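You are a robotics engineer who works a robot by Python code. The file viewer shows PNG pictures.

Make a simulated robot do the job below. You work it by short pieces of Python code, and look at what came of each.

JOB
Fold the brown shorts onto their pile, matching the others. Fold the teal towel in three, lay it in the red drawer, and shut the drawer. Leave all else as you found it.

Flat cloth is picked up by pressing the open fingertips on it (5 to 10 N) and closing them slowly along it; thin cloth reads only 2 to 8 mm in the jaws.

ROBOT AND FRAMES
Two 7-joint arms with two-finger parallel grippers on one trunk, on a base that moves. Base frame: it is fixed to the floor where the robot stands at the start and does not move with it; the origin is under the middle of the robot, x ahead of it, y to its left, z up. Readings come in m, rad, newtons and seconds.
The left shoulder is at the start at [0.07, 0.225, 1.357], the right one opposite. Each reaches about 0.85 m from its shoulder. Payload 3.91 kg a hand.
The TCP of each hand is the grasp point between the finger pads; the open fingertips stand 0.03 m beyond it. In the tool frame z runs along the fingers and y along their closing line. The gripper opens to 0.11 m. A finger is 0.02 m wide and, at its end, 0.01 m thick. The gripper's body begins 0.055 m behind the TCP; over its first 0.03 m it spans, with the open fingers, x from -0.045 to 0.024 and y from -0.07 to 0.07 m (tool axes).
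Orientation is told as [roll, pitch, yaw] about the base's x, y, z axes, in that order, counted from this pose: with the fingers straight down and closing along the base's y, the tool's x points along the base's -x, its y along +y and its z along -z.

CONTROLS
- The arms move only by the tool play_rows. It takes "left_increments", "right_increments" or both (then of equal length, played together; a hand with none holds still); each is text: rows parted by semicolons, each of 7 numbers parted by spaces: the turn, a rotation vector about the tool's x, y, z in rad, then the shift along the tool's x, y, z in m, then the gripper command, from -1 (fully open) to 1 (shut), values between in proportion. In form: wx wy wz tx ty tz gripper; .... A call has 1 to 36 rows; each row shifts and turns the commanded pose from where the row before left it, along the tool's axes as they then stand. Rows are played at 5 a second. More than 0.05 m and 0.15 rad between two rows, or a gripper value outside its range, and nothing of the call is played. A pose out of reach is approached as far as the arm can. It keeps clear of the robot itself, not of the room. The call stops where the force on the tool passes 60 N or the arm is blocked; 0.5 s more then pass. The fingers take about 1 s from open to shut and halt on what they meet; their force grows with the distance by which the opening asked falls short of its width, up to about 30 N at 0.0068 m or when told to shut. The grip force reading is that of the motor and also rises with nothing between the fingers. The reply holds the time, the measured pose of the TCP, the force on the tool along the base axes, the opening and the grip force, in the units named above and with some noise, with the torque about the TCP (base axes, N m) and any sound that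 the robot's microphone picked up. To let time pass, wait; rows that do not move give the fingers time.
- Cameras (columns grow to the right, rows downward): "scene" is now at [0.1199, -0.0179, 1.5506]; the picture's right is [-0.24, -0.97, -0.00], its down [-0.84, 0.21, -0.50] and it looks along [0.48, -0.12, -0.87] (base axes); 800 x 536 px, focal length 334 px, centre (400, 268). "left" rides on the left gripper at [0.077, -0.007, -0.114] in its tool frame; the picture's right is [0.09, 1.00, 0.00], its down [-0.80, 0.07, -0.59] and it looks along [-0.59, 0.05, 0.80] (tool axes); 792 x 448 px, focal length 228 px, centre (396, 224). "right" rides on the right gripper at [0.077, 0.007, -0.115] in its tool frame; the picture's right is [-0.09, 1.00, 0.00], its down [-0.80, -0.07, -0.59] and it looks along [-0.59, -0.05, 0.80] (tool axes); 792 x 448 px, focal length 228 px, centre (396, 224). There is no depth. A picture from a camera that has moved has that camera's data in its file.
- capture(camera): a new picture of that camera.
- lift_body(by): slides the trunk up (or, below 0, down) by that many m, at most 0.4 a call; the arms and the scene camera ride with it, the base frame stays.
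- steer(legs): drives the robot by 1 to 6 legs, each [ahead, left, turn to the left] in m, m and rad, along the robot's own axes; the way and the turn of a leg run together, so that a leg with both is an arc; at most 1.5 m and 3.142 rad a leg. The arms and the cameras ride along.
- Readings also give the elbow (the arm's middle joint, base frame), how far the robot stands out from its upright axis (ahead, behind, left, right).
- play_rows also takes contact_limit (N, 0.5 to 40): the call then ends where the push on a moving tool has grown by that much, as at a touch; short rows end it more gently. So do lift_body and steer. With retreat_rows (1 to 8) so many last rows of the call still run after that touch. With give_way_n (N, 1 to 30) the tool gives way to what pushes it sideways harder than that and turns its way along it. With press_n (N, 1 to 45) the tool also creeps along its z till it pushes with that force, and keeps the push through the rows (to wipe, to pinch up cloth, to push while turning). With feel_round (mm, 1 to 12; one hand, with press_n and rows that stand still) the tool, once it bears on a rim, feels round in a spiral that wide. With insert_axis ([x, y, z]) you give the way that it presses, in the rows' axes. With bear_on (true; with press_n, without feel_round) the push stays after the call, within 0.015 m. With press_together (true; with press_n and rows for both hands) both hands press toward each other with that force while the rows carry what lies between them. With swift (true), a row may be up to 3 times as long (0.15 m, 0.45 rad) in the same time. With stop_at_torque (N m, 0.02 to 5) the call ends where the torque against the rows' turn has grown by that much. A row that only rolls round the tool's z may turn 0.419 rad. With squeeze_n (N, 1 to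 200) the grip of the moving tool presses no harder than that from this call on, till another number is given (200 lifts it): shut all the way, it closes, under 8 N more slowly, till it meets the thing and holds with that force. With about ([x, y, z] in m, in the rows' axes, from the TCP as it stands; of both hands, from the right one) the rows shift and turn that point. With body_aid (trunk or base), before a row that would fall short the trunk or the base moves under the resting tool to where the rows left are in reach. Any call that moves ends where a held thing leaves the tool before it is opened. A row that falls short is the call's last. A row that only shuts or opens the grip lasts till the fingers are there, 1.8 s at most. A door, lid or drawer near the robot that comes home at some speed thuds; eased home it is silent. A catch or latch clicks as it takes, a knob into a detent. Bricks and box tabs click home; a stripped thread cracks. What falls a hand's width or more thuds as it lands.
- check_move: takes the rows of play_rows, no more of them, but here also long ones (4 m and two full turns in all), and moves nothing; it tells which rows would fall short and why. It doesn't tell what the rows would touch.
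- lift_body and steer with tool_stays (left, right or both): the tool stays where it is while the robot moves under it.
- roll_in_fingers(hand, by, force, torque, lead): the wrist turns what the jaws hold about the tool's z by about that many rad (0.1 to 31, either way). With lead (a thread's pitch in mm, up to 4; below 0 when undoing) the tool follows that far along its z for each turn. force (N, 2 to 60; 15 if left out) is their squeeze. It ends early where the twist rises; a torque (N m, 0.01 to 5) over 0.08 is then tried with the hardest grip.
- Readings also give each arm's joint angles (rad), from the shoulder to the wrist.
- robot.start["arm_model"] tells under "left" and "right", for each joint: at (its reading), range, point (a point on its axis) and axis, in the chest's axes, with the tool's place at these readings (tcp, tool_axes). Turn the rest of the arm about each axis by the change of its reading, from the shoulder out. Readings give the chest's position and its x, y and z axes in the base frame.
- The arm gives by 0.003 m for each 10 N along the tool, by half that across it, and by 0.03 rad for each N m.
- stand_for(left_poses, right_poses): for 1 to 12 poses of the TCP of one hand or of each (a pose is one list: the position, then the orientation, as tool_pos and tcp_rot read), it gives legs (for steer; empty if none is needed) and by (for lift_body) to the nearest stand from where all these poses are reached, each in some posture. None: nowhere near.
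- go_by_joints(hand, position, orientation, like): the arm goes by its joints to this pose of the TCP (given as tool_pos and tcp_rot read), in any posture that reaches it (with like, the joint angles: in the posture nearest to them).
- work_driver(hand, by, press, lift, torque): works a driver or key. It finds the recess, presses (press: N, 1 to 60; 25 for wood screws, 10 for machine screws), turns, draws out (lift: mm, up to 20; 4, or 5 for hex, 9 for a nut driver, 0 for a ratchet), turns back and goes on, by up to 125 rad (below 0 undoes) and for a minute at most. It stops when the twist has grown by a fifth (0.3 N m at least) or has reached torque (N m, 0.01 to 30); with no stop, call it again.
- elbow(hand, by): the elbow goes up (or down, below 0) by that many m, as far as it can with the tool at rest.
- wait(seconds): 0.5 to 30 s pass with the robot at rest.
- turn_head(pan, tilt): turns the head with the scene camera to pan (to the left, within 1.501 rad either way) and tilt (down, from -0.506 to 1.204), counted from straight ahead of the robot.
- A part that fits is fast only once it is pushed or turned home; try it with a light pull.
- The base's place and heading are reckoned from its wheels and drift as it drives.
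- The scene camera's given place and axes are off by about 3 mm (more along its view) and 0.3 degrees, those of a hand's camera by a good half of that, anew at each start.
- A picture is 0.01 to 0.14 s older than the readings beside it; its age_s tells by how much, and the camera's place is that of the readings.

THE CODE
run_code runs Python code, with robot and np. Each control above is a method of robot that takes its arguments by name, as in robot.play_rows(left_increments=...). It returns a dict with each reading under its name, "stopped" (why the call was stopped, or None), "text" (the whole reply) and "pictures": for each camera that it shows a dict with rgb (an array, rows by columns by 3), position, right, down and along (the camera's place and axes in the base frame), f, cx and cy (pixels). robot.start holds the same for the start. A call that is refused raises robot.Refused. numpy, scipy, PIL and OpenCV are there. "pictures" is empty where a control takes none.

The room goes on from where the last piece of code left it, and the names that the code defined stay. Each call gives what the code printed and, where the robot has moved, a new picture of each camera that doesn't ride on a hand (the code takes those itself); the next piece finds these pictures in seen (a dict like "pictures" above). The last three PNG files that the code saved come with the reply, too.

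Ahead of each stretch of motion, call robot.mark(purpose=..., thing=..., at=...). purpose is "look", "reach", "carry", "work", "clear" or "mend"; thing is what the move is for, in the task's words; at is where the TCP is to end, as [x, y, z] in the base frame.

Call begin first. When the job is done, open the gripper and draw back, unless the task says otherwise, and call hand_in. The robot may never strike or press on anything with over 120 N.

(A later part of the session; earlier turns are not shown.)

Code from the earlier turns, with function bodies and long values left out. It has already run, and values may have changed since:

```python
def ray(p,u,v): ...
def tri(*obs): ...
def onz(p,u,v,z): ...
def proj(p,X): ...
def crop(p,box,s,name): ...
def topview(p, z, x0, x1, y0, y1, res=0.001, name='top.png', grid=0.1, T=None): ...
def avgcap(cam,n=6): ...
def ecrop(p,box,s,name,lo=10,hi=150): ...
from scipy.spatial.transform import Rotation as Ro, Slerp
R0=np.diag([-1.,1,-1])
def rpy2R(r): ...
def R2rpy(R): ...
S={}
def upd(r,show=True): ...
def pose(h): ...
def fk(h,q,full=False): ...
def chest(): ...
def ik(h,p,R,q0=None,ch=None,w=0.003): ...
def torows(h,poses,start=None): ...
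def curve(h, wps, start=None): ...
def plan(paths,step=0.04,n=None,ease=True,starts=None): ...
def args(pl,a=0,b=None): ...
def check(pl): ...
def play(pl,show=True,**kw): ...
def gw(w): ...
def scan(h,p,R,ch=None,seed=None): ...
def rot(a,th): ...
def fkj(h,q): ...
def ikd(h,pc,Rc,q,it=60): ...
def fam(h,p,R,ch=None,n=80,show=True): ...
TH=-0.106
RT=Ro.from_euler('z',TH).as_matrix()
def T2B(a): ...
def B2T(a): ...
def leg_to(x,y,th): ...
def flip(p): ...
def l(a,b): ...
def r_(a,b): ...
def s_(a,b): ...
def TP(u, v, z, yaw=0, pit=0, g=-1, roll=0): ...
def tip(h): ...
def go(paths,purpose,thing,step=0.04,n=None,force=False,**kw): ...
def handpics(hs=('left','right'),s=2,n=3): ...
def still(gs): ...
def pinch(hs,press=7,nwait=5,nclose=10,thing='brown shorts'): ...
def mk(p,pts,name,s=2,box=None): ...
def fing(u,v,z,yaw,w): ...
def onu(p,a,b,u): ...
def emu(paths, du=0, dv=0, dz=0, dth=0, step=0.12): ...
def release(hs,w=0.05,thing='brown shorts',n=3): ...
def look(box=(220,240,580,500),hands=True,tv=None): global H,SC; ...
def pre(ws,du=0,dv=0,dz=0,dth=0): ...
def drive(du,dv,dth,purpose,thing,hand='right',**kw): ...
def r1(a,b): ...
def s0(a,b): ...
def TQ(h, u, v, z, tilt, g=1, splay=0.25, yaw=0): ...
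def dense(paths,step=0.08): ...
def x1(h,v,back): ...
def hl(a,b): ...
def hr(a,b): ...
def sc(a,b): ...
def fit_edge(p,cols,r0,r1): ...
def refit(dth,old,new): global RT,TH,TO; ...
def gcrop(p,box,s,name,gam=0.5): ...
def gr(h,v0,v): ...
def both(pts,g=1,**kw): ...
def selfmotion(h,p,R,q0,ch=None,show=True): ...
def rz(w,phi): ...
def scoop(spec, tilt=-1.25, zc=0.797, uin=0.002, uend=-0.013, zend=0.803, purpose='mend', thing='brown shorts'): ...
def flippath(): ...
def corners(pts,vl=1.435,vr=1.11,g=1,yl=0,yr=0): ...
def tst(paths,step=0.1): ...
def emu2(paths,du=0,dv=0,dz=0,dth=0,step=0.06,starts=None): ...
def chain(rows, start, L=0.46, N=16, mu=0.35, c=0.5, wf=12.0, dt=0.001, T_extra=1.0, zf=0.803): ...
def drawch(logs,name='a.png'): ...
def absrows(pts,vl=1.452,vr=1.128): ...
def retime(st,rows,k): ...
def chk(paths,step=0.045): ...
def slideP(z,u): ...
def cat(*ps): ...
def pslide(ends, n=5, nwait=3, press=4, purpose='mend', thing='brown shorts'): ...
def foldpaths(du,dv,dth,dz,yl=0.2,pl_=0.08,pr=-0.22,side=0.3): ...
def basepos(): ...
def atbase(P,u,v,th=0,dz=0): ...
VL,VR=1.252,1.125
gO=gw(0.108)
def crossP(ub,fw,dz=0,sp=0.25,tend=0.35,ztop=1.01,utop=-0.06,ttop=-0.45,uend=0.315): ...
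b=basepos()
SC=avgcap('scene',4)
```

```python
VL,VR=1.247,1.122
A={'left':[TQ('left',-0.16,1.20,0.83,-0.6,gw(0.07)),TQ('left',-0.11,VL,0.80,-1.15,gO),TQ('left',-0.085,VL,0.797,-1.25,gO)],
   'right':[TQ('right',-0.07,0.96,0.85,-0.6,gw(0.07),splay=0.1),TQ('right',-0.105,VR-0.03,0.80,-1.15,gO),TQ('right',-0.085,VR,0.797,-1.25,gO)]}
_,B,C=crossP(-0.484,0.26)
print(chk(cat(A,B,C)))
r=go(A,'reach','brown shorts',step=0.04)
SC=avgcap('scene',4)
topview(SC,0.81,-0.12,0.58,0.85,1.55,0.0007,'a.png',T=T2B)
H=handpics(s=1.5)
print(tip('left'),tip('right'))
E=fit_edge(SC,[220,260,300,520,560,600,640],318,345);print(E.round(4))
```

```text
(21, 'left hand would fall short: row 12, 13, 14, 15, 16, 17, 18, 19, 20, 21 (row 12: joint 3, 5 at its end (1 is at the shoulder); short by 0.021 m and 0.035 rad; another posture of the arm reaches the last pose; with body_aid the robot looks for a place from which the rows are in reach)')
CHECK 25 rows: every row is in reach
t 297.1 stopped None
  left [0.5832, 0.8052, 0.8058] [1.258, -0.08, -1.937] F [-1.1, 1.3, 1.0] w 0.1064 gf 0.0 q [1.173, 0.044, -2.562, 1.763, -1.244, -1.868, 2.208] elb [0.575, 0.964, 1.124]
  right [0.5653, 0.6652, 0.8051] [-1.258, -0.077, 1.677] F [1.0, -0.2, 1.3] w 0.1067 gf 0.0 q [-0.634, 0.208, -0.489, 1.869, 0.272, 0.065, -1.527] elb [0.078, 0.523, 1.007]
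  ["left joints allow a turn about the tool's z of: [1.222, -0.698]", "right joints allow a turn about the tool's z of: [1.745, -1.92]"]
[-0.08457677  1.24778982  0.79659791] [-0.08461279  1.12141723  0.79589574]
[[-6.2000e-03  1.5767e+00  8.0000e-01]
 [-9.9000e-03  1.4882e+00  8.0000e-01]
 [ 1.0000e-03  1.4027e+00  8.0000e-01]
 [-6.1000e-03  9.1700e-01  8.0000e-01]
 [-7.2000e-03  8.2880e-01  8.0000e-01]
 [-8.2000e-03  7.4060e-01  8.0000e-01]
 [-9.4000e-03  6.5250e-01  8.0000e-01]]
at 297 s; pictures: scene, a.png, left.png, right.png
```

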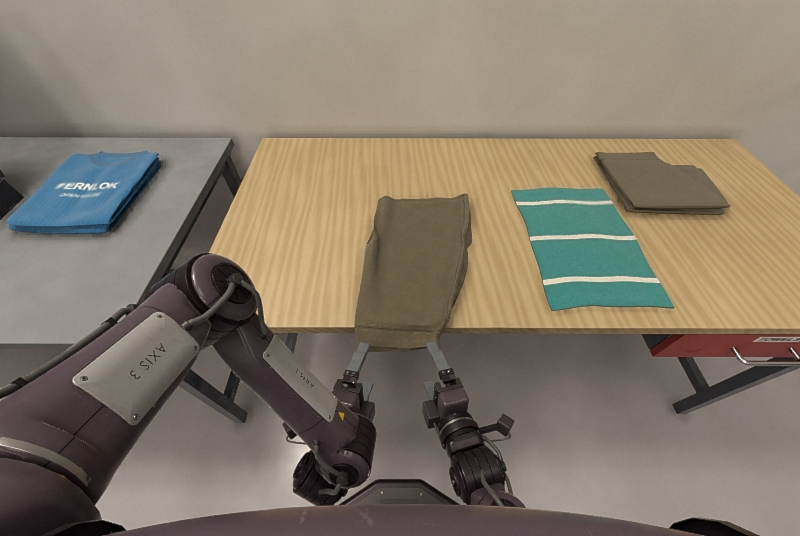

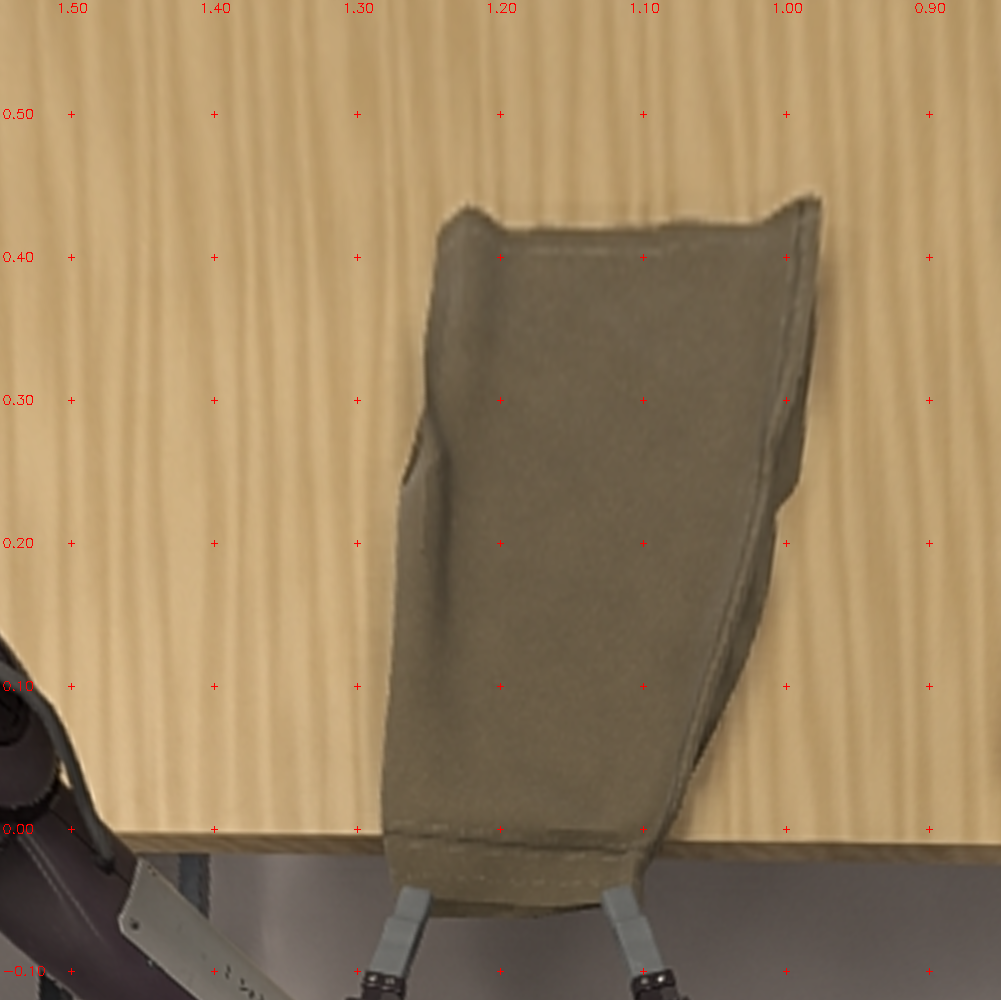

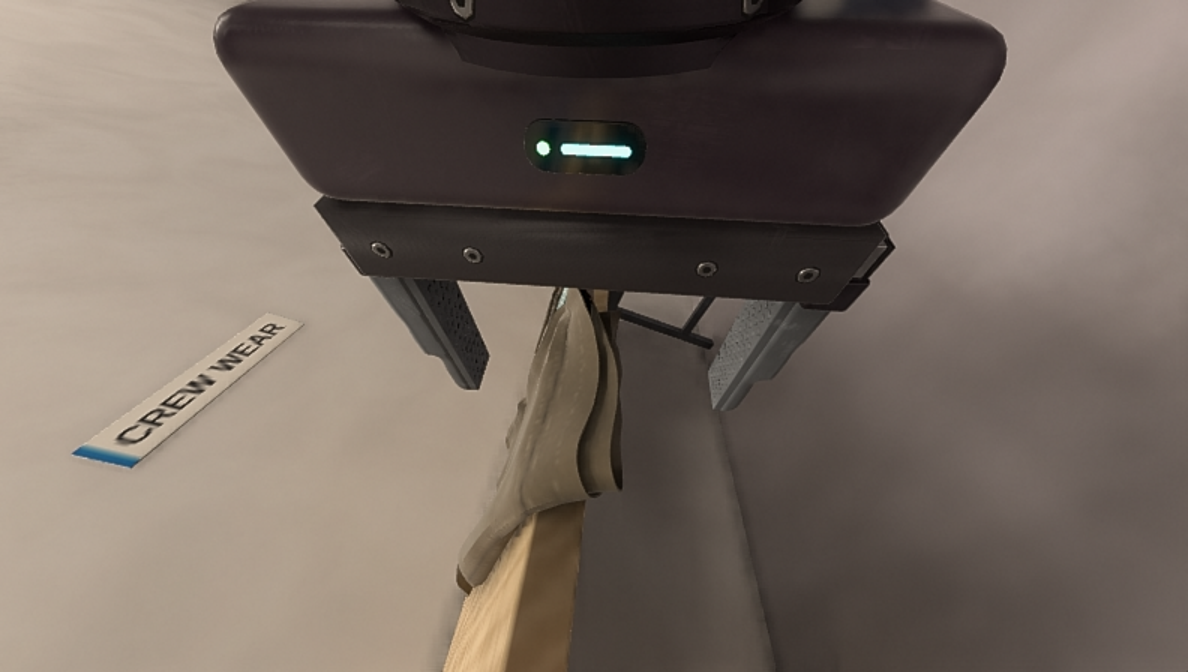

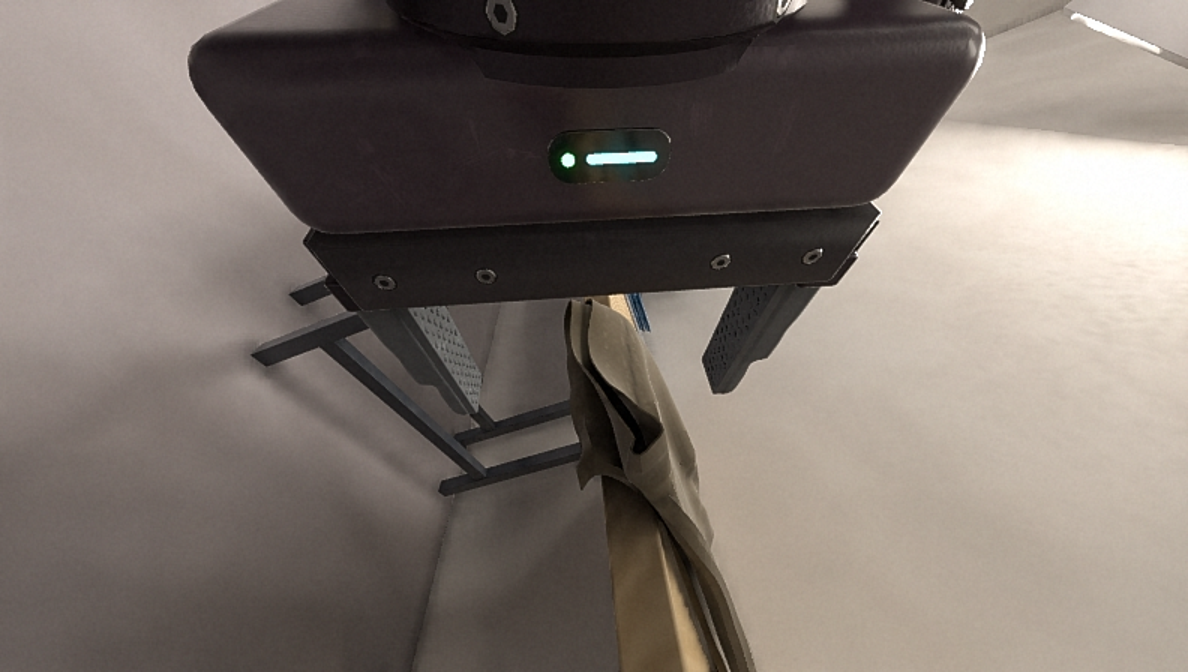

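```python
p_,R_=pose('left');res=selfmotion('left',p_,R_,S['left_joint angles'])
for out in res:
    for q,e in out[::10]: print(q.round(2),B2T(e).round(2))
    print()
p_,R_=pose('right');res=selfmotion('right',p_,R_,S['right_joint angles'])
for out in res:
    for q,e in out[::12]: print(q.round(2),B2T(e).round(2))
    print()
```

```text
end 7 [ 1.1   0.09 -2.47  1.71 -1.46 -1.92  2.33] [0.56 0.98 1.11] max z 1.12
[ 1.17  0.04 -2.55  1.75 -1.29 -1.86  2.24] [-0.14  1.41  1.12]


  end 69 [ 0.63  0.55 -2.21  1.71  1.46 -0.59 -0.79] [0.37 0.39 1.04] max z 1.04
  end 29 [-0.77 -0.4   0.02  1.86 -0.43  0.03 -1.97] [0.08 0.69 1.04] max z 1.04
[-0.61  0.23 -0.5   1.86  0.29  0.05 -1.51] [-0.57  0.91  1.01]
[-0.46  0.42 -0.75  1.85  0.56 -0.01 -1.33] [-0.53  0.85  1.  ]
[-0.26  0.57 -1.04  1.82  0.79 -0.1  -1.18] [-0.48  0.82  1.  ]
[-0.02  0.65 -1.35  1.79  0.99 -0.21 -1.06] [-0.42  0.8   1.01]
[ 0.24  0.66 -1.68  1.77  1.17 -0.33 -0.95] [-0.36  0.79  1.01]
[ 0.48  0.62 -2.    1.73  1.34 -0.48 -0.85] [-0.31  0.8   1.03]

[-0.64  0.19 -0.47  1.87  0.24  0.06 -1.54] [-0.58  0.92  1.01]
[-0.73 -0.05 -0.25  1.87 -0.04  0.08 -1.72] [-0.6   0.99  1.02]
[-0.77 -0.31 -0.05  1.86 -0.33  0.05 -1.91] [-0.6   1.06  1.04]
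at 297 s; pictures: none, as the robot has not moved
```

```python
for name,pts in [('scoop',[(0.002,0.797,-1.25),(-0.013,0.803,-1.25)]),
                 ('lift1',[(0.002,0.797,-1.25),(-0.013,0.803,-1.25),(-0.035,0.90,-0.9)]),
                 ('lift2',[(0.002,0.797,-1.25),(-0.013,0.803,-1.25),(-0.035,0.90,-0.9),(-0.06,1.01,-0.45)]),
                 ('lift3',[(0.002,0.797,-1.25),(-0.013,0.803,-1.25),(-0.035,0.88,-0.6),(-0.06,1.01,-0.1)]),
                 ('lift4',[(0.002,0.797,-1.25),(-0.013,0.803,-1.25),(-0.03,0.85,-0.6),(-0.05,0.92,-0.25),(-0.06,1.0,0.0)])]:
    print(name,chk(both(pts),step=0.03));print()
o=fam('left',*pose('left'))
```

```text
scoop (6, 'left hand would fall short: row 2, 3, 4 (row 2: joint 3, 5 at its end (1 is at the shoulder); short by 0.023 m and 0.0 rad; another posture of the arm reaches the last pose; with body_aid the robot looks for a place from which the rows are in reach)')

lift1 (10, 'left hand would fall short: row 2, 3 (row 2: joint 3, 5 at its end (1 is at the shoulder); short by 0.025 m and 0.0 rad; another posture of the arm reaches the last pose; with body_aid the robot looks for a place from which the rows are in reach)')

lift2 (15, 'left hand would fall short: row 2, 3 (row 2: joint 3, 5 at its end (1 is at the shoulder); short by 0.028 m and 0.0 rad; another posture of the arm reaches the last pose; with body_aid the robot looks for a place from which the rows are in reach)')

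lift3 (19, 'left hand would fall short: row 2, 3, 7, 8, 9, 10, 11, 12, 19 (row 2: joint 3, 5 at its end (1 is at the shoulder); short by 0.029 m and 0.0 rad; another posture of the arm reaches the last pose; with body_aid the robot looks for a place from which the rows are in reach)')

lift4 (20, 'left hand would fall short: row 2, 3, 7, 8, 9, 10, 12, 13, 20 (row 2: joint 3, 5 at its end (1 is at the shoulder); short by 0.029 m and 0.0 rad; another posture of the arm reaches the last pose; with body_aid the robot looks for a place from which the rows are in reach)')

[ 1.1   0.1  -2.47  1.71 -1.47 -1.93  2.33] [0.56 0.98 1.11] 0.0
[ 0.61  0.55 -2.19  1.71  1.47 -0.59 -0.81] [0.47 1.12 1.03] 0.0
[ 0.38  0.63 -1.87  1.74  1.29 -0.43 -0.9 ] [0.42 1.15 1.02] 0.17
[ 0.1   0.66 -1.51  1.78  1.1  -0.27 -1.01] [0.35 1.16 1.01] 0.37
[-0.32  0.53 -0.96  1.83  0.75 -0.07 -1.23] [0.25 1.15 1.  ] 0.68
[-0.7   0.05 -0.35  1.87  0.1   0.08 -1.64] [0.13 1.03 1.01] 0.45
[-0.78 -0.36 -0.02  1.86 -0.36  0.05 -1.94] [0.11 0.92 1.04] 0.04
at 297 s; pictures: scene
```

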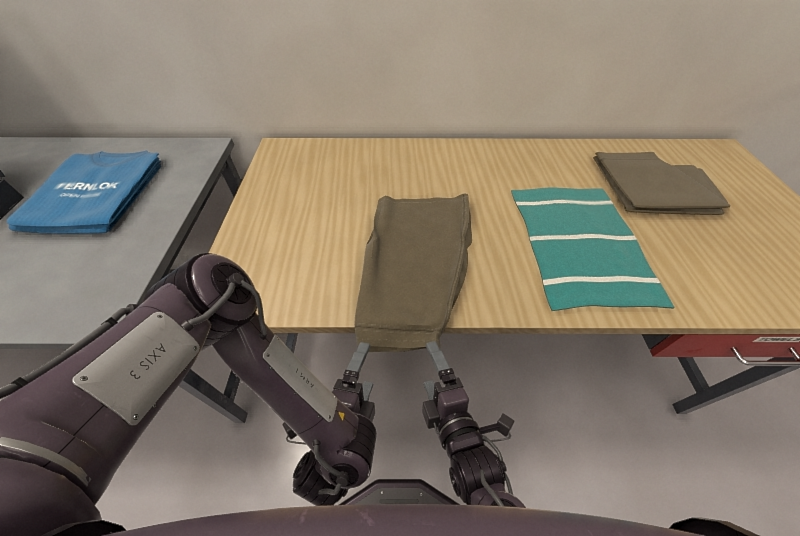

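```python
def jpath(h,q0,q1,n=10):
    c,C=chest()
    for s in np.linspace(0,1,n+1):
        q=(1-s)*np.array(q0)+s*np.array(q1);a,B,pts,J=fkj(h,q)
        p=C@a+c;z=C@B[:,2]
        print(round(s,1),'tip',B2T(p+0.03*z).round(2),'wrist',B2T(C@pts[5]+c).round(2),'elb',B2T(C@pts[3]+c).round(2))
jpath('left',S['left_joint angles'],[-0.32,0.53,-0.96,1.83,0.75,-0.07,-1.23])
```

```text
0.0 tip [-0.09  1.25  0.8 ] wrist [-0.29  1.3   0.86] elb [-0.14  1.41  1.12]
0.1 tip [-0.15  1.24  0.74] wrist [-0.34  1.26  0.86] elb [-0.16  1.42  1.09]
0.2 tip [-0.23  1.2   0.7 ] wrist [-0.37  1.21  0.87] elb [-0.19  1.44  1.05]
0.3 tip [-0.29  1.15  0.69] wrist [-0.38  1.17  0.89] elb [-0.22  1.45  1.03]
0.4 tip [-0.33  1.09  0.7 ] wrist [-0.38  1.14  0.91] elb [-0.26  1.46  1.  ]
0.5 tip [-0.34  1.03  0.72] wrist [-0.36  1.13  0.92] elb [-0.29  1.48  0.99]
0.6 tip [-0.3   1.    0.75] wrist [-0.34  1.14  0.92] elb [-0.33  1.49  0.98]
0.7 tip [-0.24  1.    0.77] wrist [-0.31  1.16  0.91] elb [-0.37  1.51  0.97]
0.8 tip [-0.17  1.05  0.78] wrist [-0.29  1.19  0.9 ] elb [-0.41  1.52  0.98]
0.9 tip [-0.11  1.14  0.79] wrist [-0.28  1.24  0.88] elb [-0.45  1.54  0.98]
1.0 tip [-0.08  1.25  0.8 ] wrist [-0.29  1.3   0.86] elb [-0.48  1.55  1.  ]
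at 297 s; pictures: none, as the robot has not moved
```

```python
fin=[TQ('left',-0.085,VL,0.797,-1.25,gO),TQ('left',0.002,VL,0.797,-1.25,gO)]
import itertools
for u_,v_,z_,t_,sp_,yw in [(-0.09,1.36,0.80,-0.5,0.5,0),(-0.09,1.36,0.80,-0.2,0.3,-0.4),(-0.09,1.40,0.78,-0.6,0.6,-0.4),(-0.09,1.40,0.85,0.0,0.4,-0.8),(-0.09,1.30,0.78,-0.4,0.6,0),(-0.12,1.45,0.75,-0.5,0.5,0),(-0.09,1.33,0.80,-0.7,0.7,-0.5)]:
    P={'left':[TQ('left',u_,v_,z_,t_,gO,splay=sp_,yaw=yw)]+fin}
    n_,tx=chk(P,step=0.04);print((u_,v_,z_,t_,sp_,yw),n_,tx[:150])
```

```text
(-0.09, 1.36, 0.8, -0.5, 0.5, 0) 18 left hand would fall short: row 2, 3, 4, 5, 6, 7, 8, 12, 13, 14, 15 (row 2: joint 3, 5 at its end (1 is at the shoulder); short by 0.015 m and 0.052 r
(-0.09, 1.36, 0.8, -0.2, 0.3, -0.4) 23 left hand would fall short: row 2, 3, 4, 5, 6, 7, 8, 9, 10, 14, 15, 16, 17, 18, 19, 20 (row 2: joint 3, 5 at its end (1 is at the shoulder); short by 
(-0.09, 1.4, 0.78, -0.6, 0.6, -0.4) 21 left hand would fall short: row 2, 3, 4, 5, 6, 7, 8, 9, 15, 16, 17, 18, 19 (row 2: joint 3, 5 at its end (1 is at the shoulder); short by 0.024 m and 
(-0.09, 1.4, 0.85, 0.0, 0.4, -0.8) 30 left hand would fall short: row 2, 3, 4, 5, 6, 7, 8, 9, 10, 11, 12, 13, 14, 18, 19, 20, 21, 22, 23, 24, 25, 26, 27 (row 2: joint 3, 5 at its end (1 is
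(-0.09, 1.3, 0.78, -0.4, 0.6, 0) 20 left hand would fall short: row 2, 3, 4, 5, 6, 7, 8, 9, 13, 14, 15, 16, 17 (row 2: joint 3, 5 at its end (1 is at the shoulder); short by 0.007 m and 
(-0.12, 1.45, 0.75, -0.5, 0.5, 0) 18 left hand would fall short: row 2, 3, 4, 5, 6, 7, 8, 13, 14, 15, 16, 17, 18 (row 2: joint 3, 5 at its end (1 is at the shoulder); short by 0.032 m and
(-0.09, 1.33, 0.8, -0.7, 0.7, -0.5) 22 left hand would fall short: row 2, 3, 4, 5, 6, 7, 8, 9, 10, 16, 17, 18, 19 (row 2: joint 3, 5 at its end (1 is at the shoulder); short by 0.013 m and
at 297 s; pictures: scene
```

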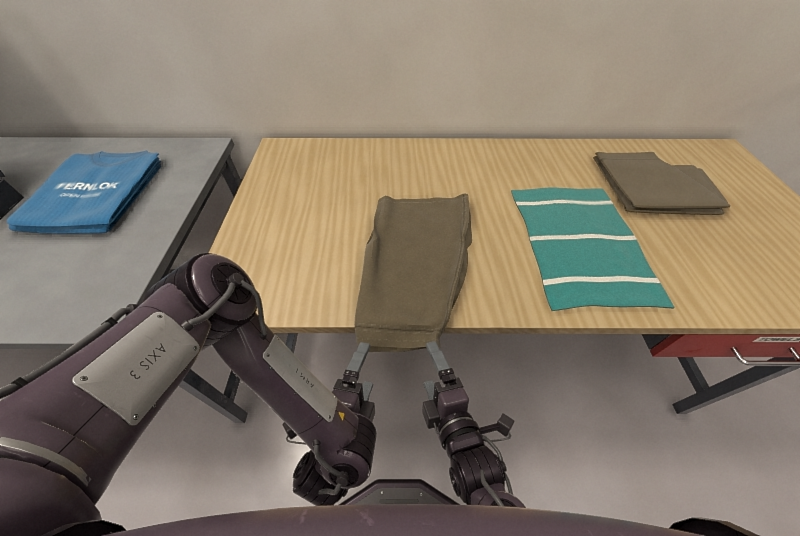

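```python
q0=np.array(S['left_joint angles']);c,C=chest()
def fkpose(h,q):
    a,B,pts,J=fkj(h,q);return C@a+c,C@B
qm=q0.copy();qm[4]=1.25;qm[6]=q0[6]-(1.25-q0[4]);qm[5]=-1.75
jpath('left',q0,qm,6);print(fkpose('left',q0)[1].round(2),fkpose('left',qm)[1].round(2));print()
qt=np.array([0.38,0.63,-1.87,1.74,1.29,-0.43,-0.9])
jpath('left',qm,qt,6)
qs=[q0+(qm-q0)*s for s in np.linspace(0,1,13)[1:]]+[qm+(qt-qm)*s for s in np.linspace(0,1,13)[1:]]
rows=[(*fkpose('left',q),gO) for q in qs]
r=robot.check_move(left_increments=';'.join(torows('left',rows+fin)));print(r['text'])
```

```text
0.0 tip [-0.09  1.25  0.8 ] wrist [-0.29  1.3   0.86] elb [-0.14  1.41  1.12]
0.2 tip [-0.09  1.25  0.79] wrist [-0.3   1.28  0.85] elb [-0.14  1.41  1.12]
0.3 tip [-0.09  1.24  0.79] wrist [-0.3   1.25  0.85] elb [-0.14  1.41  1.12]
0.5 tip [-0.09  1.23  0.79] wrist [-0.3   1.22  0.86] elb [-0.14  1.41  1.12]
0.7 tip [-0.09  1.22  0.79] wrist [-0.29  1.19  0.88] elb [-0.14  1.41  1.12]
0.8 tip [-0.08  1.21  0.8 ] wrist [-0.27  1.18  0.91] elb [-0.14  1.41  1.12]
1.0 tip [-0.08  1.21  0.81] wrist [-0.26  1.18  0.94] elb [-0.14  1.41  1.12]
[[ 0.36  0.31  0.88]
 [ 0.93 -0.03 -0.36]
 [-0.08  0.95 -0.3 ]] [[ 0.06  0.56  0.83]
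 [ 0.99 -0.1  -0.  ]
 [ 0.09  0.82 -0.56]]

0.0 tip [-0.08  1.21  0.81] wrist [-0.26  1.18  0.94] elb [-0.14  1.41  1.12]
0.2 tip [-0.09  1.18  0.79] wrist [-0.26  1.19  0.93] elb [-0.16  1.44  1.09]
0.3 tip [-0.09  1.17  0.79] wrist [-0.27  1.2   0.92] elb [-0.19  1.47  1.06]
0.5 tip [-0.09  1.17  0.79] wrist [-0.27  1.21  0.91] elb [-0.22  1.5   1.04]
0.7 tip [-0.09  1.18  0.79] wrist [-0.27  1.24  0.9 ] elb [-0.25  1.52  1.03]
0.8 tip [-0.08  1.21  0.79] wrist [-0.28  1.27  0.88] elb [-0.29  1.55  1.02]
1.0 tip [-0.08  1.25  0.8 ] wrist [-0.29  1.3   0.86] elb [-0.32  1.57  1.02]
left hand would fall short: row 26 (row 26: joint 3, 5 at its end (1 is at the shoulder); short by 0.054 m and 0.0 rad; another posture of the arm reaches the last pose; with body_aid the robot looks for a place from which the rows are in reach)
at 297 s; pictures: scene
```

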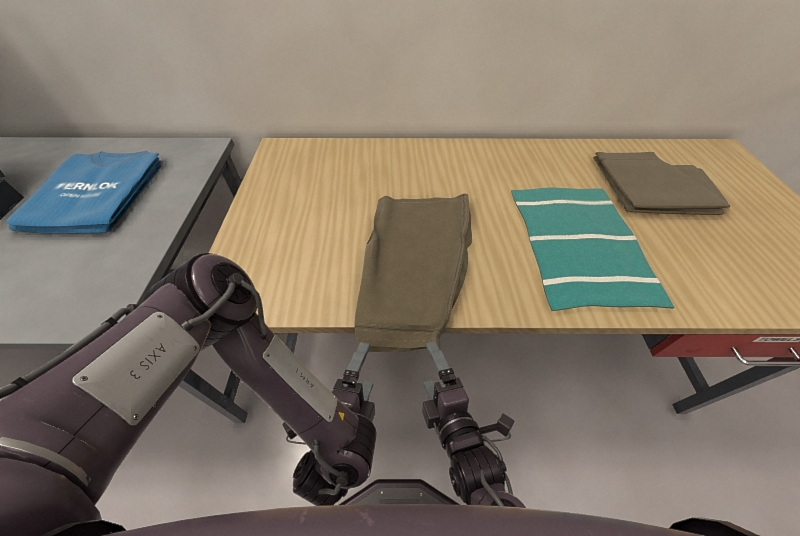

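```python
pm,Rm=fkpose('left',qm)
for sh in [(-0.03,0.11,0.0),(-0.04,0.14,0.0)]:
    pm2=pm+RT@np.array(sh)
    qm2,ok,_=ikd('left',C.T@(pm2-c),C.T@Rm,qm,200);print(ok,qm2.round(2))
    w=TQ('left',-0.09,VL+0.01,0.797,-1.25,gO)
    qt2,ok,_=ikd('left',C.T@(w[0]-c),C.T@w[1],qt,200);print(ok,qt2.round(2))
    jpath('left',q0,qm2,6);print();jpath('left',qm2,qt2,6);print()
```

```text
True [ 1.36  0.39 -2.57  2.11 -0.04 -1.64  0.91]
True [ 0.37  0.66 -1.88  1.76  1.31 -0.41 -0.9 ]
0.0 tip [-0.09  1.25  0.8 ] wrist [-0.29  1.3   0.86] elb [-0.14  1.41  1.12]
0.2 tip [-0.09  1.27  0.8 ] wrist [-0.29  1.31  0.87] elb [-0.14  1.43  1.13]
0.3 tip [-0.09  1.29  0.79] wrist [-0.29  1.31  0.88] elb [-0.14  1.45  1.14]
0.5 tip [-0.09  1.3   0.8 ] wrist [-0.3   1.3   0.89] elb [-0.14  1.46  1.15]
0.7 tip [-0.1   1.31  0.8 ] wrist [-0.29  1.3   0.9 ] elb [-0.14  1.48  1.16]
0.8 tip [-0.1   1.32  0.8 ] wrist [-0.29  1.3   0.92] elb [-0.14  1.5   1.17]
1.0 tip [-0.11  1.32  0.81] wrist [-0.29  1.29  0.94] elb [-0.14  1.52  1.18]

0.0 tip [-0.11  1.32  0.81] wrist [-0.29  1.29  0.94] elb [-0.14  1.52  1.18]
0.2 tip [-0.14  1.26  0.77] wrist [-0.29  1.27  0.93] elb [-0.16  1.53  1.14]
0.3 tip [-0.16  1.21  0.75] wrist [-0.29  1.25  0.92] elb [-0.18  1.54  1.1 ]
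0.5 tip [-0.15  1.18  0.75] wrist [-0.28  1.25  0.91] elb [-0.22  1.55  1.07]
0.7 tip [-0.13  1.17  0.76] wrist [-0.28  1.26  0.9 ] elb [-0.25  1.56  1.05]
0.8 tip [-0.11  1.2   0.78] wrist [-0.28  1.28  0.88] elb [-0.29  1.57  1.03]
1.0 tip [-0.09  1.26  0.8 ] wrist [-0.29  1.31  0.86] elb [-0.33  1.58  1.02]

True [ 1.37  0.44 -2.57  2.14 -0.39 -1.64  1.24]
True [ 0.37  0.66 -1.88  1.76  1.31 -0.41 -0.9 ]
0.0 tip [-0.09  1.25  0.8 ] wrist [-0.29  1.3   0.86] elb [-0.14  1.41  1.12]
0.2 tip [-0.09  1.28  0.8 ] wrist [-0.29  1.31  0.87] elb [-0.14  1.43  1.13]
0.3 tip [-0.09  1.3   0.8 ] wrist [-0.29  1.32  0.88] elb [-0.14  1.45  1.14]
0.5 tip [-0.1   1.32  0.8 ] wrist [-0.3   1.32  0.89] elb [-0.14  1.47  1.15]
0.7 tip [-0.1   1.33  0.8 ] wrist [-0.3   1.32  0.9 ] elb [-0.14  1.49  1.16]
0.8 tip [-0.11  1.34  0.8 ] wrist [-0.3   1.32  0.92] elb [-0.14  1.51  1.17]
1.0 tip [-0.12  1.35  0.81] wrist [-0.3   1.32  0.94] elb [-0.14  1.53  1.18]

0.0 tip [-0.12  1.35  0.81] wrist [-0.3   1.32  0.94] elb [-0.14  1.53  1.18]
0.2 tip [-0.16  1.29  0.76] wrist [-0.3   1.29  0.92] elb [-0.16  1.54  1.14]
0.3 tip [-0.18  1.23  0.73] wrist [-0.3   1.26  0.92] elb [-0.19  1.55  1.11]
0.5 tip [-0.18  1.18  0.73] wrist [-0.29  1.25  0.91] elb [-0.22  1.55  1.08]
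0.7 tip [-0.15  1.17  0.75] wrist [-0.29  1.26  0.9 ] elb [-0.25  1.56  1.05]
0.8 tip [-0.11  1.19  0.77] wrist [-0.28  1.28  0.88] elb [-0.29  1.57  1.03]
1.0 tip [-0.09  1.26  0.8 ] wrist [-0.29  1.31  0.86] elb [-0.33  1.58  1.02]
at 297 s; pictures: none, as the robot has not moved
```

```python
from scipy.optimize import minimize
def tipq(q):
    p,R=fkpose('left',q);return B2T(p+0.03*R[:,2]),R
Rgoal=TQ('left',-0.1,1.3,0.8,-1.1,gO)[1]
def cost(x):
    q=np.r_[x[:4],1.15,-1.15,x[4]];c_=0
    for s in np.linspace(0.1,1,7):
        t,R=tipq(q0+(q-q0)*s);c_+=30*max(0,t[0]+0.10)**2+30*max(0,1.26+0.03*s-t[1])**2+0.5*np.sum((t-[-0.11,1.3,0.8])**2)
    c_+=0.03*Ro.from_matrix(R.T@Rgoal).magnitude()**2+max(0,-2.35-q[2])**2+max(0,q[3]-2.3)**2
    return c_
o=minimize(cost,[1.0,0.4,-2.3,1.8,-0.5],method='Nelder-Mead',options=dict(maxiter=800));qm3=np.r_[o.x[:4],1.15,-1.15,o.x[4]];print(qm3.round(2),o.fun)
jpath('left',q0,qm3,8);print(RT.T@tipq(qm3)[1])
```

```text
[ 1.08  0.84 -2.36  2.27  1.15 -1.15 -0.65] 0.016042160308353082
0.0 tip [-0.09  1.25  0.8 ] wrist [-0.29  1.3   0.86] elb [-0.14  1.41  1.12]
0.1 tip [-0.11  1.28  0.77] wrist [-0.31  1.3   0.86] elb [-0.15  1.44  1.12]
0.2 tip [-0.13  1.3   0.75] wrist [-0.32  1.3   0.87] elb [-0.15  1.47  1.12]
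0.4 tip [-0.15  1.31  0.74] wrist [-0.32  1.29  0.88] elb [-0.16  1.5   1.12]
0.5 tip [-0.17  1.3   0.74] wrist [-0.32  1.28  0.9 ] elb [-0.17  1.53  1.12]
0.6 tip [-0.17  1.29  0.75] wrist [-0.3   1.28  0.93] elb [-0.18  1.55  1.13]
0.8 tip [-0.16  1.28  0.78] wrist [-0.29  1.29  0.95] elb [-0.2   1.58  1.13]
0.9 tip [-0.13  1.29  0.81] wrist [-0.27  1.31  0.98] elb [-0.21  1.6   1.14]
1.0 tip [-0.1   1.31  0.86] wrist [-0.26  1.33  1.01] elb [-0.23  1.62  1.14]
[[ 0.09609622  0.67082489  0.73535635]
 [ 0.99503764 -0.04565985 -0.08837334]
 [-0.02572592  0.74017944 -0.67192993]]
at 297 s; pictures: none, as the robot has not moved
```

```python
def cost(x):
    q=np.r_[x[:4],1.15,-1.2,x[4]];c_=0
    for s in np.linspace(0.1,1,7):
        t,R=tipq(q0+(q-q0)*s);c_+=30*max(0,t[0]+0.10)**2+30*max(0,1.26+0.03*s-t[1])**2+0.3*np.sum((t-[-0.11,1.3,0.8])**2)+60*max(0,0.775-t[2])**2
    c_+=0.03*Ro.from_matrix(R.T@Rgoal).magnitude()**2+max(0,-2.35-q[2])**2+max(0,q[3]-2.35)**2
    return c_
o=minimize(cost,o.x,method='Nelder-Mead',options=dict(maxiter=800));qm3=np.r_[o.x[:4],1.15,-1.2,o.x[4]];print(qm3.round(2),o.fun)
jpath('left',q0,qm3,8)
pm,Rm=fkpose('left',qm3)
rpy=Ro.from_matrix(Rm@R0.T).as_euler('xyz');print(rpy,np.abs(rpy2R(rpy)-Rm).max())
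ok=min(tipq(q0+(qm3-q0)*s)[0][2] for s in np.linspace(0,1,11))>0.76 and np.abs(rpy2R(rpy)-Rm).max()<1e-3
if ok:
    robot.mark(purpose='mend',thing='brown shorts',at=[float(x) for x in pm])
    r=upd(robot.go_by_joints(hand='left',position=[float(x) for x in pm],orientation=[float(x) for x in rpy],like=[float(x) for x in qm3]))
    print(tip('left'),tip('right'))
    _,B,C_=crossP(-0.484,0.26)
    print(chk(cat({'left':fin[:1],'right':[TQ('right',-0.085,VR,0.797,-1.25,gO)]},B,C_)))
```

```text
[ 1.24  0.88 -2.4   2.43  1.15 -1.2  -0.68] 0.03517426646351167
0.0 tip [-0.09  1.25  0.8 ] wrist [-0.29  1.3   0.86] elb [-0.14  1.41  1.12]
0.1 tip [-0.1   1.28  0.78] wrist [-0.3   1.3   0.87] elb [-0.14  1.44  1.13]
0.2 tip [-0.12  1.31  0.77] wrist [-0.31  1.3   0.88] elb [-0.15  1.47  1.13]
0.4 tip [-0.14  1.31  0.76] wrist [-0.31  1.29  0.9 ] elb [-0.15  1.5   1.14]
0.5 tip [-0.16  1.3   0.77] wrist [-0.31  1.29  0.93] elb [-0.16  1.53  1.14]
0.6 tip [-0.16  1.29  0.79] wrist [-0.3   1.29  0.96] elb [-0.17  1.56  1.15]
0.8 tip [-0.14  1.28  0.82] wrist [-0.28  1.29  0.99] elb [-0.19  1.59  1.16]
0.9 tip [-0.12  1.28  0.87] wrist [-0.27  1.31  1.03] elb [-0.2   1.61  1.17]
1.0 tip [-0.09  1.3   0.92] wrist [-0.26  1.33  1.06] elb [-0.22  1.63  1.18]
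[ 0.87179199 -0.04960261 -1.82425906] 2.2829969805182593e-05
t 301.6 stopped None
  left [0.5895, 0.8574, 0.9404] [0.873, -0.049, -1.827] F [-1.7, 0.0, -0.3] w 0.1064 gf 0.0 q [1.213, 0.846, -2.41, 2.428, 1.288, -1.19, -0.801] elb [0.525, 1.186, 1.169]
  right [0.5652, 0.6659, 0.8055] [-1.258, -0.077, 1.677] F [1.7, -0.3, 1.4] w 0.1067 gf 0.1 q [-0.634, 0.208, -0.489, 1.869, 0.272, 0.065, -1.527] elb [0.078, 0.523, 1.008]
[-0.08979325  1.30395157  0.92114722] [-0.08480031  1.12209902  0.79629574]
(26, 'every row is in reach')
at 302 s; pictures: scene
```

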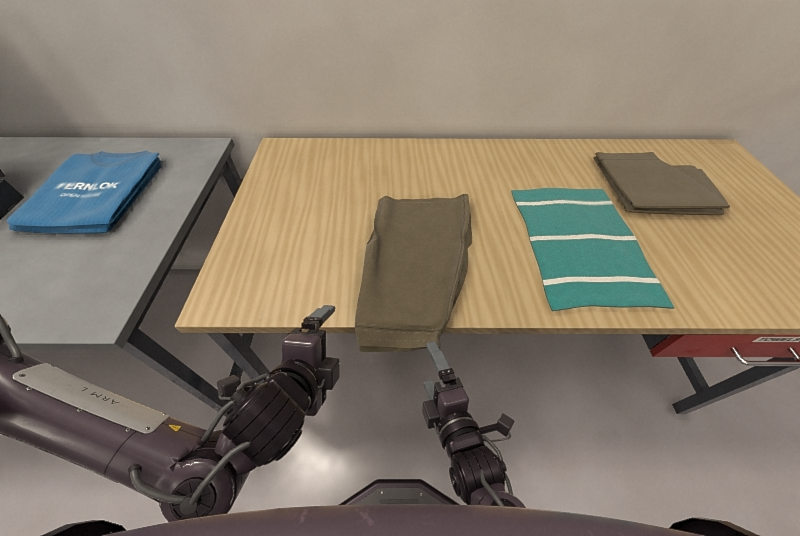

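```python
VL,VR=1.248,1.126
P={'left':[TQ('left',-0.095,VL+0.015,0.83,-1.15,gO),TQ('left',-0.06,VL,0.797,-1.25,gO),TQ('left',-0.001,VL,0.797,-1.25,gO)],
   'right':[TQ('right',-0.08,VR,0.797,-1.25,gO),TQ('right',-0.06,VR,0.797,-1.25,gO),TQ('right',-0.001,VR,0.797,-1.25,gO)]}
def closeback(spec,tilt=-1.25,uend=-0.016,zend=0.803):
    pl=plan({h:[TQ(h,uend,v,zend,tilt,1,splay=s_)] for h,(v,s_) in spec.items()},n=8,ease=False)
    for h in pl:
        q=pl[h]+[pl[h][-1]]*2;pl[h]=[(q[i][0],q[i][1],q[min(i+1,len(q)-1)][2]) for i in range(len(q))]
    if 'every row' in check(pl)['text']: return play(pl)
r=go(P,'reach','brown shorts',step=0.028,show=False)
if r and not r['stopped']:
    r=closeback({'left':(VL,0.25),'right':(VR,0.25)})
    SC=avgcap('scene',4)
    topview(SC,0.81,-0.12,0.58,0.85,1.55,0.0007,'a.png',T=T2B)
    H=handpics(s=1.5)
    print(tip('left'),tip('right'))
```

```text
CHECK 10 rows: every row is in reach
CHECK 10 rows: every row is in reach
t 306.9 stopped None
  left [0.6516, 0.7962, 0.8128] [1.257, -0.077, -1.937] F [-2.6, 0.9, 0.9] w 0.013 gf 30.3 q [0.529, 0.639, -1.848, 1.7, 1.136, -0.517, -0.763] elb [0.45, 1.144, 1.035]
  right [0.6343, 0.6611, 0.8123] [-1.262, -0.075, 1.681] F [2.6, 0.2, 1.9] w 0.0067 gf 23.0 q [-0.443, 0.164, -0.468, 1.789, 0.229, -0.049, -1.497] elb [0.129, 0.528, 0.979]
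  ["left joints allow a turn about the tool's z of: [2.443, -4.712]", "right joints allow a turn about the tool's z of: [1.222, -2.094]"]
[-0.0155908   1.24751816  0.80356728] [-0.01563418  1.126148    0.80320827]
at 307 s; pictures: scene, a.png, left.png, right.png
```

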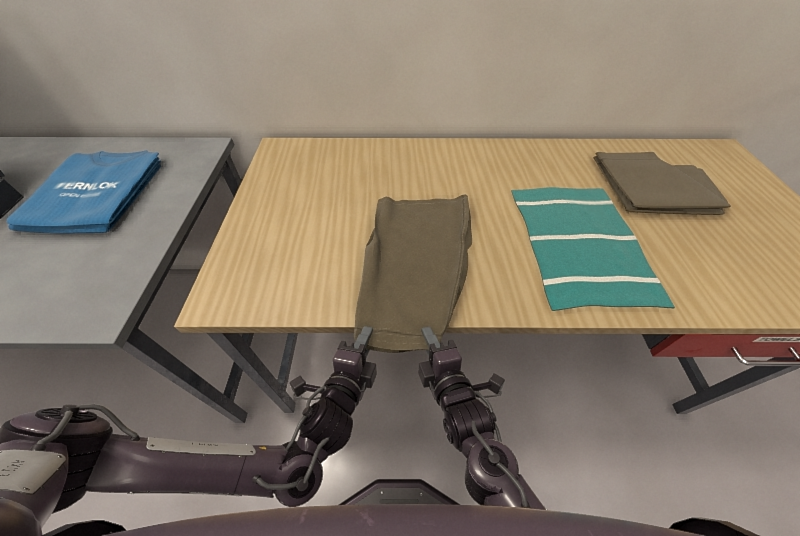

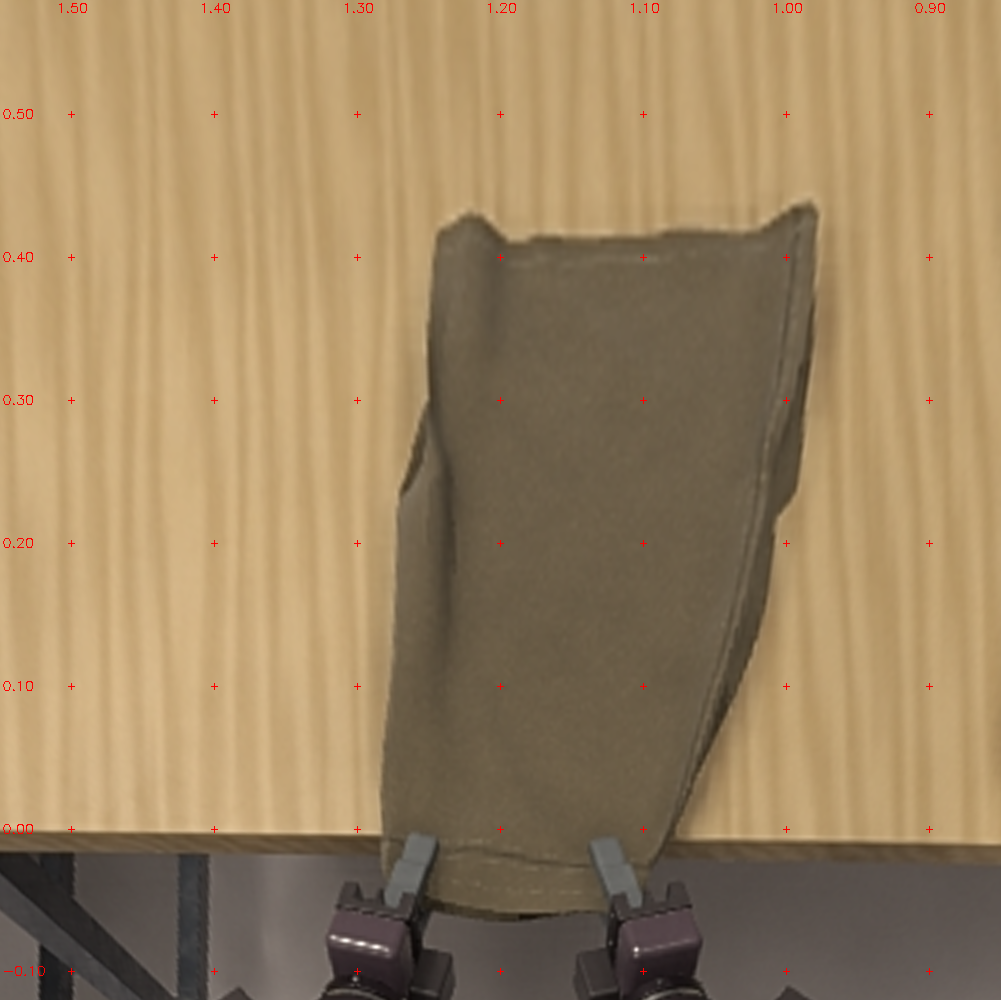

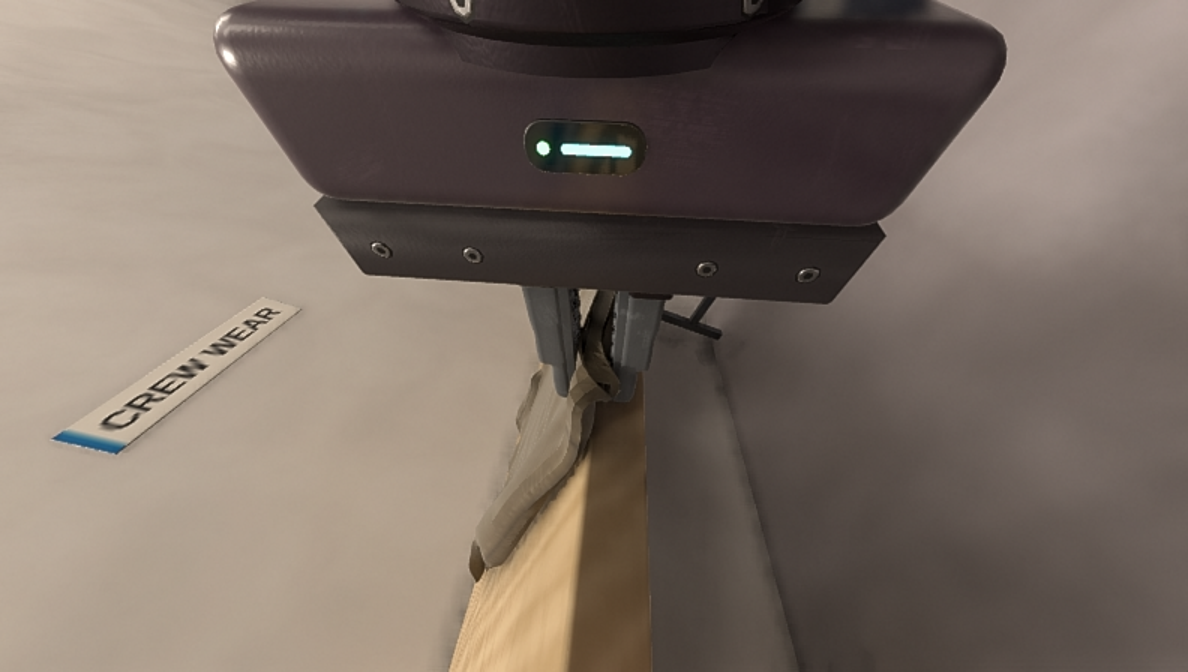

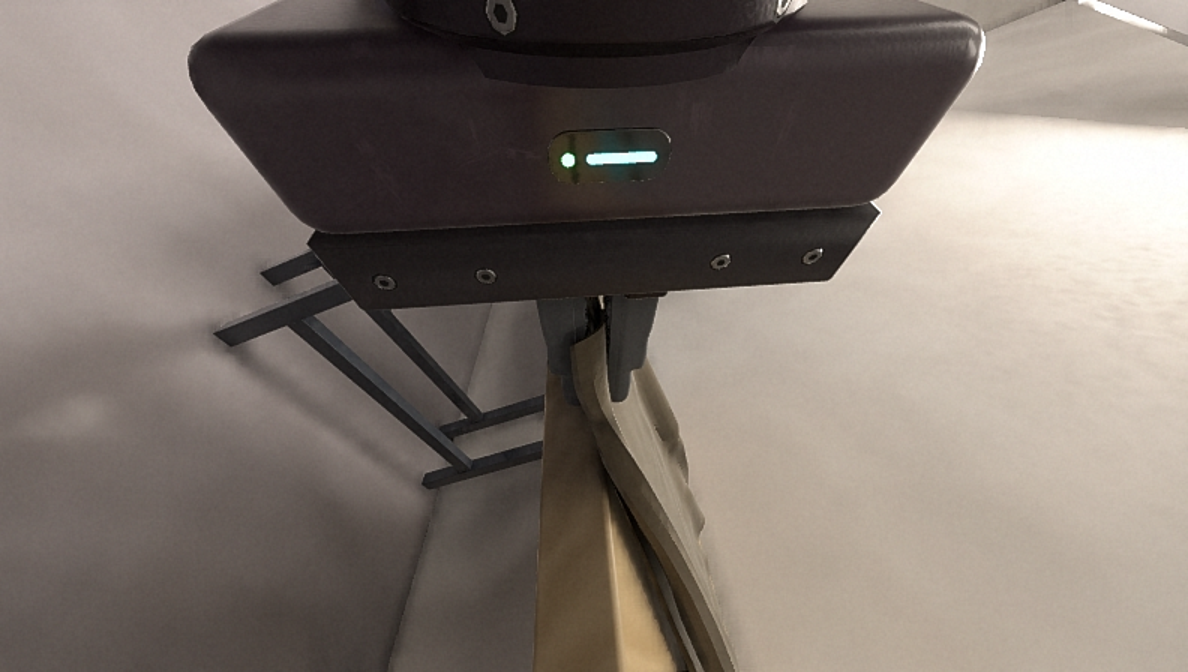

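```python
HL=avgcap('left',6);HR=avgcap('right',6)
ecrop(HL,(320,180,470,340),7,'a.png',10,170);ecrop(HR,(330,185,480,345),7,'b.png',10,170)
ecrop(SC,(335,305,465,375),10,'c.png',10,170)
```

```text
at 307 s; pictures: a.png, b.png, c.png
```

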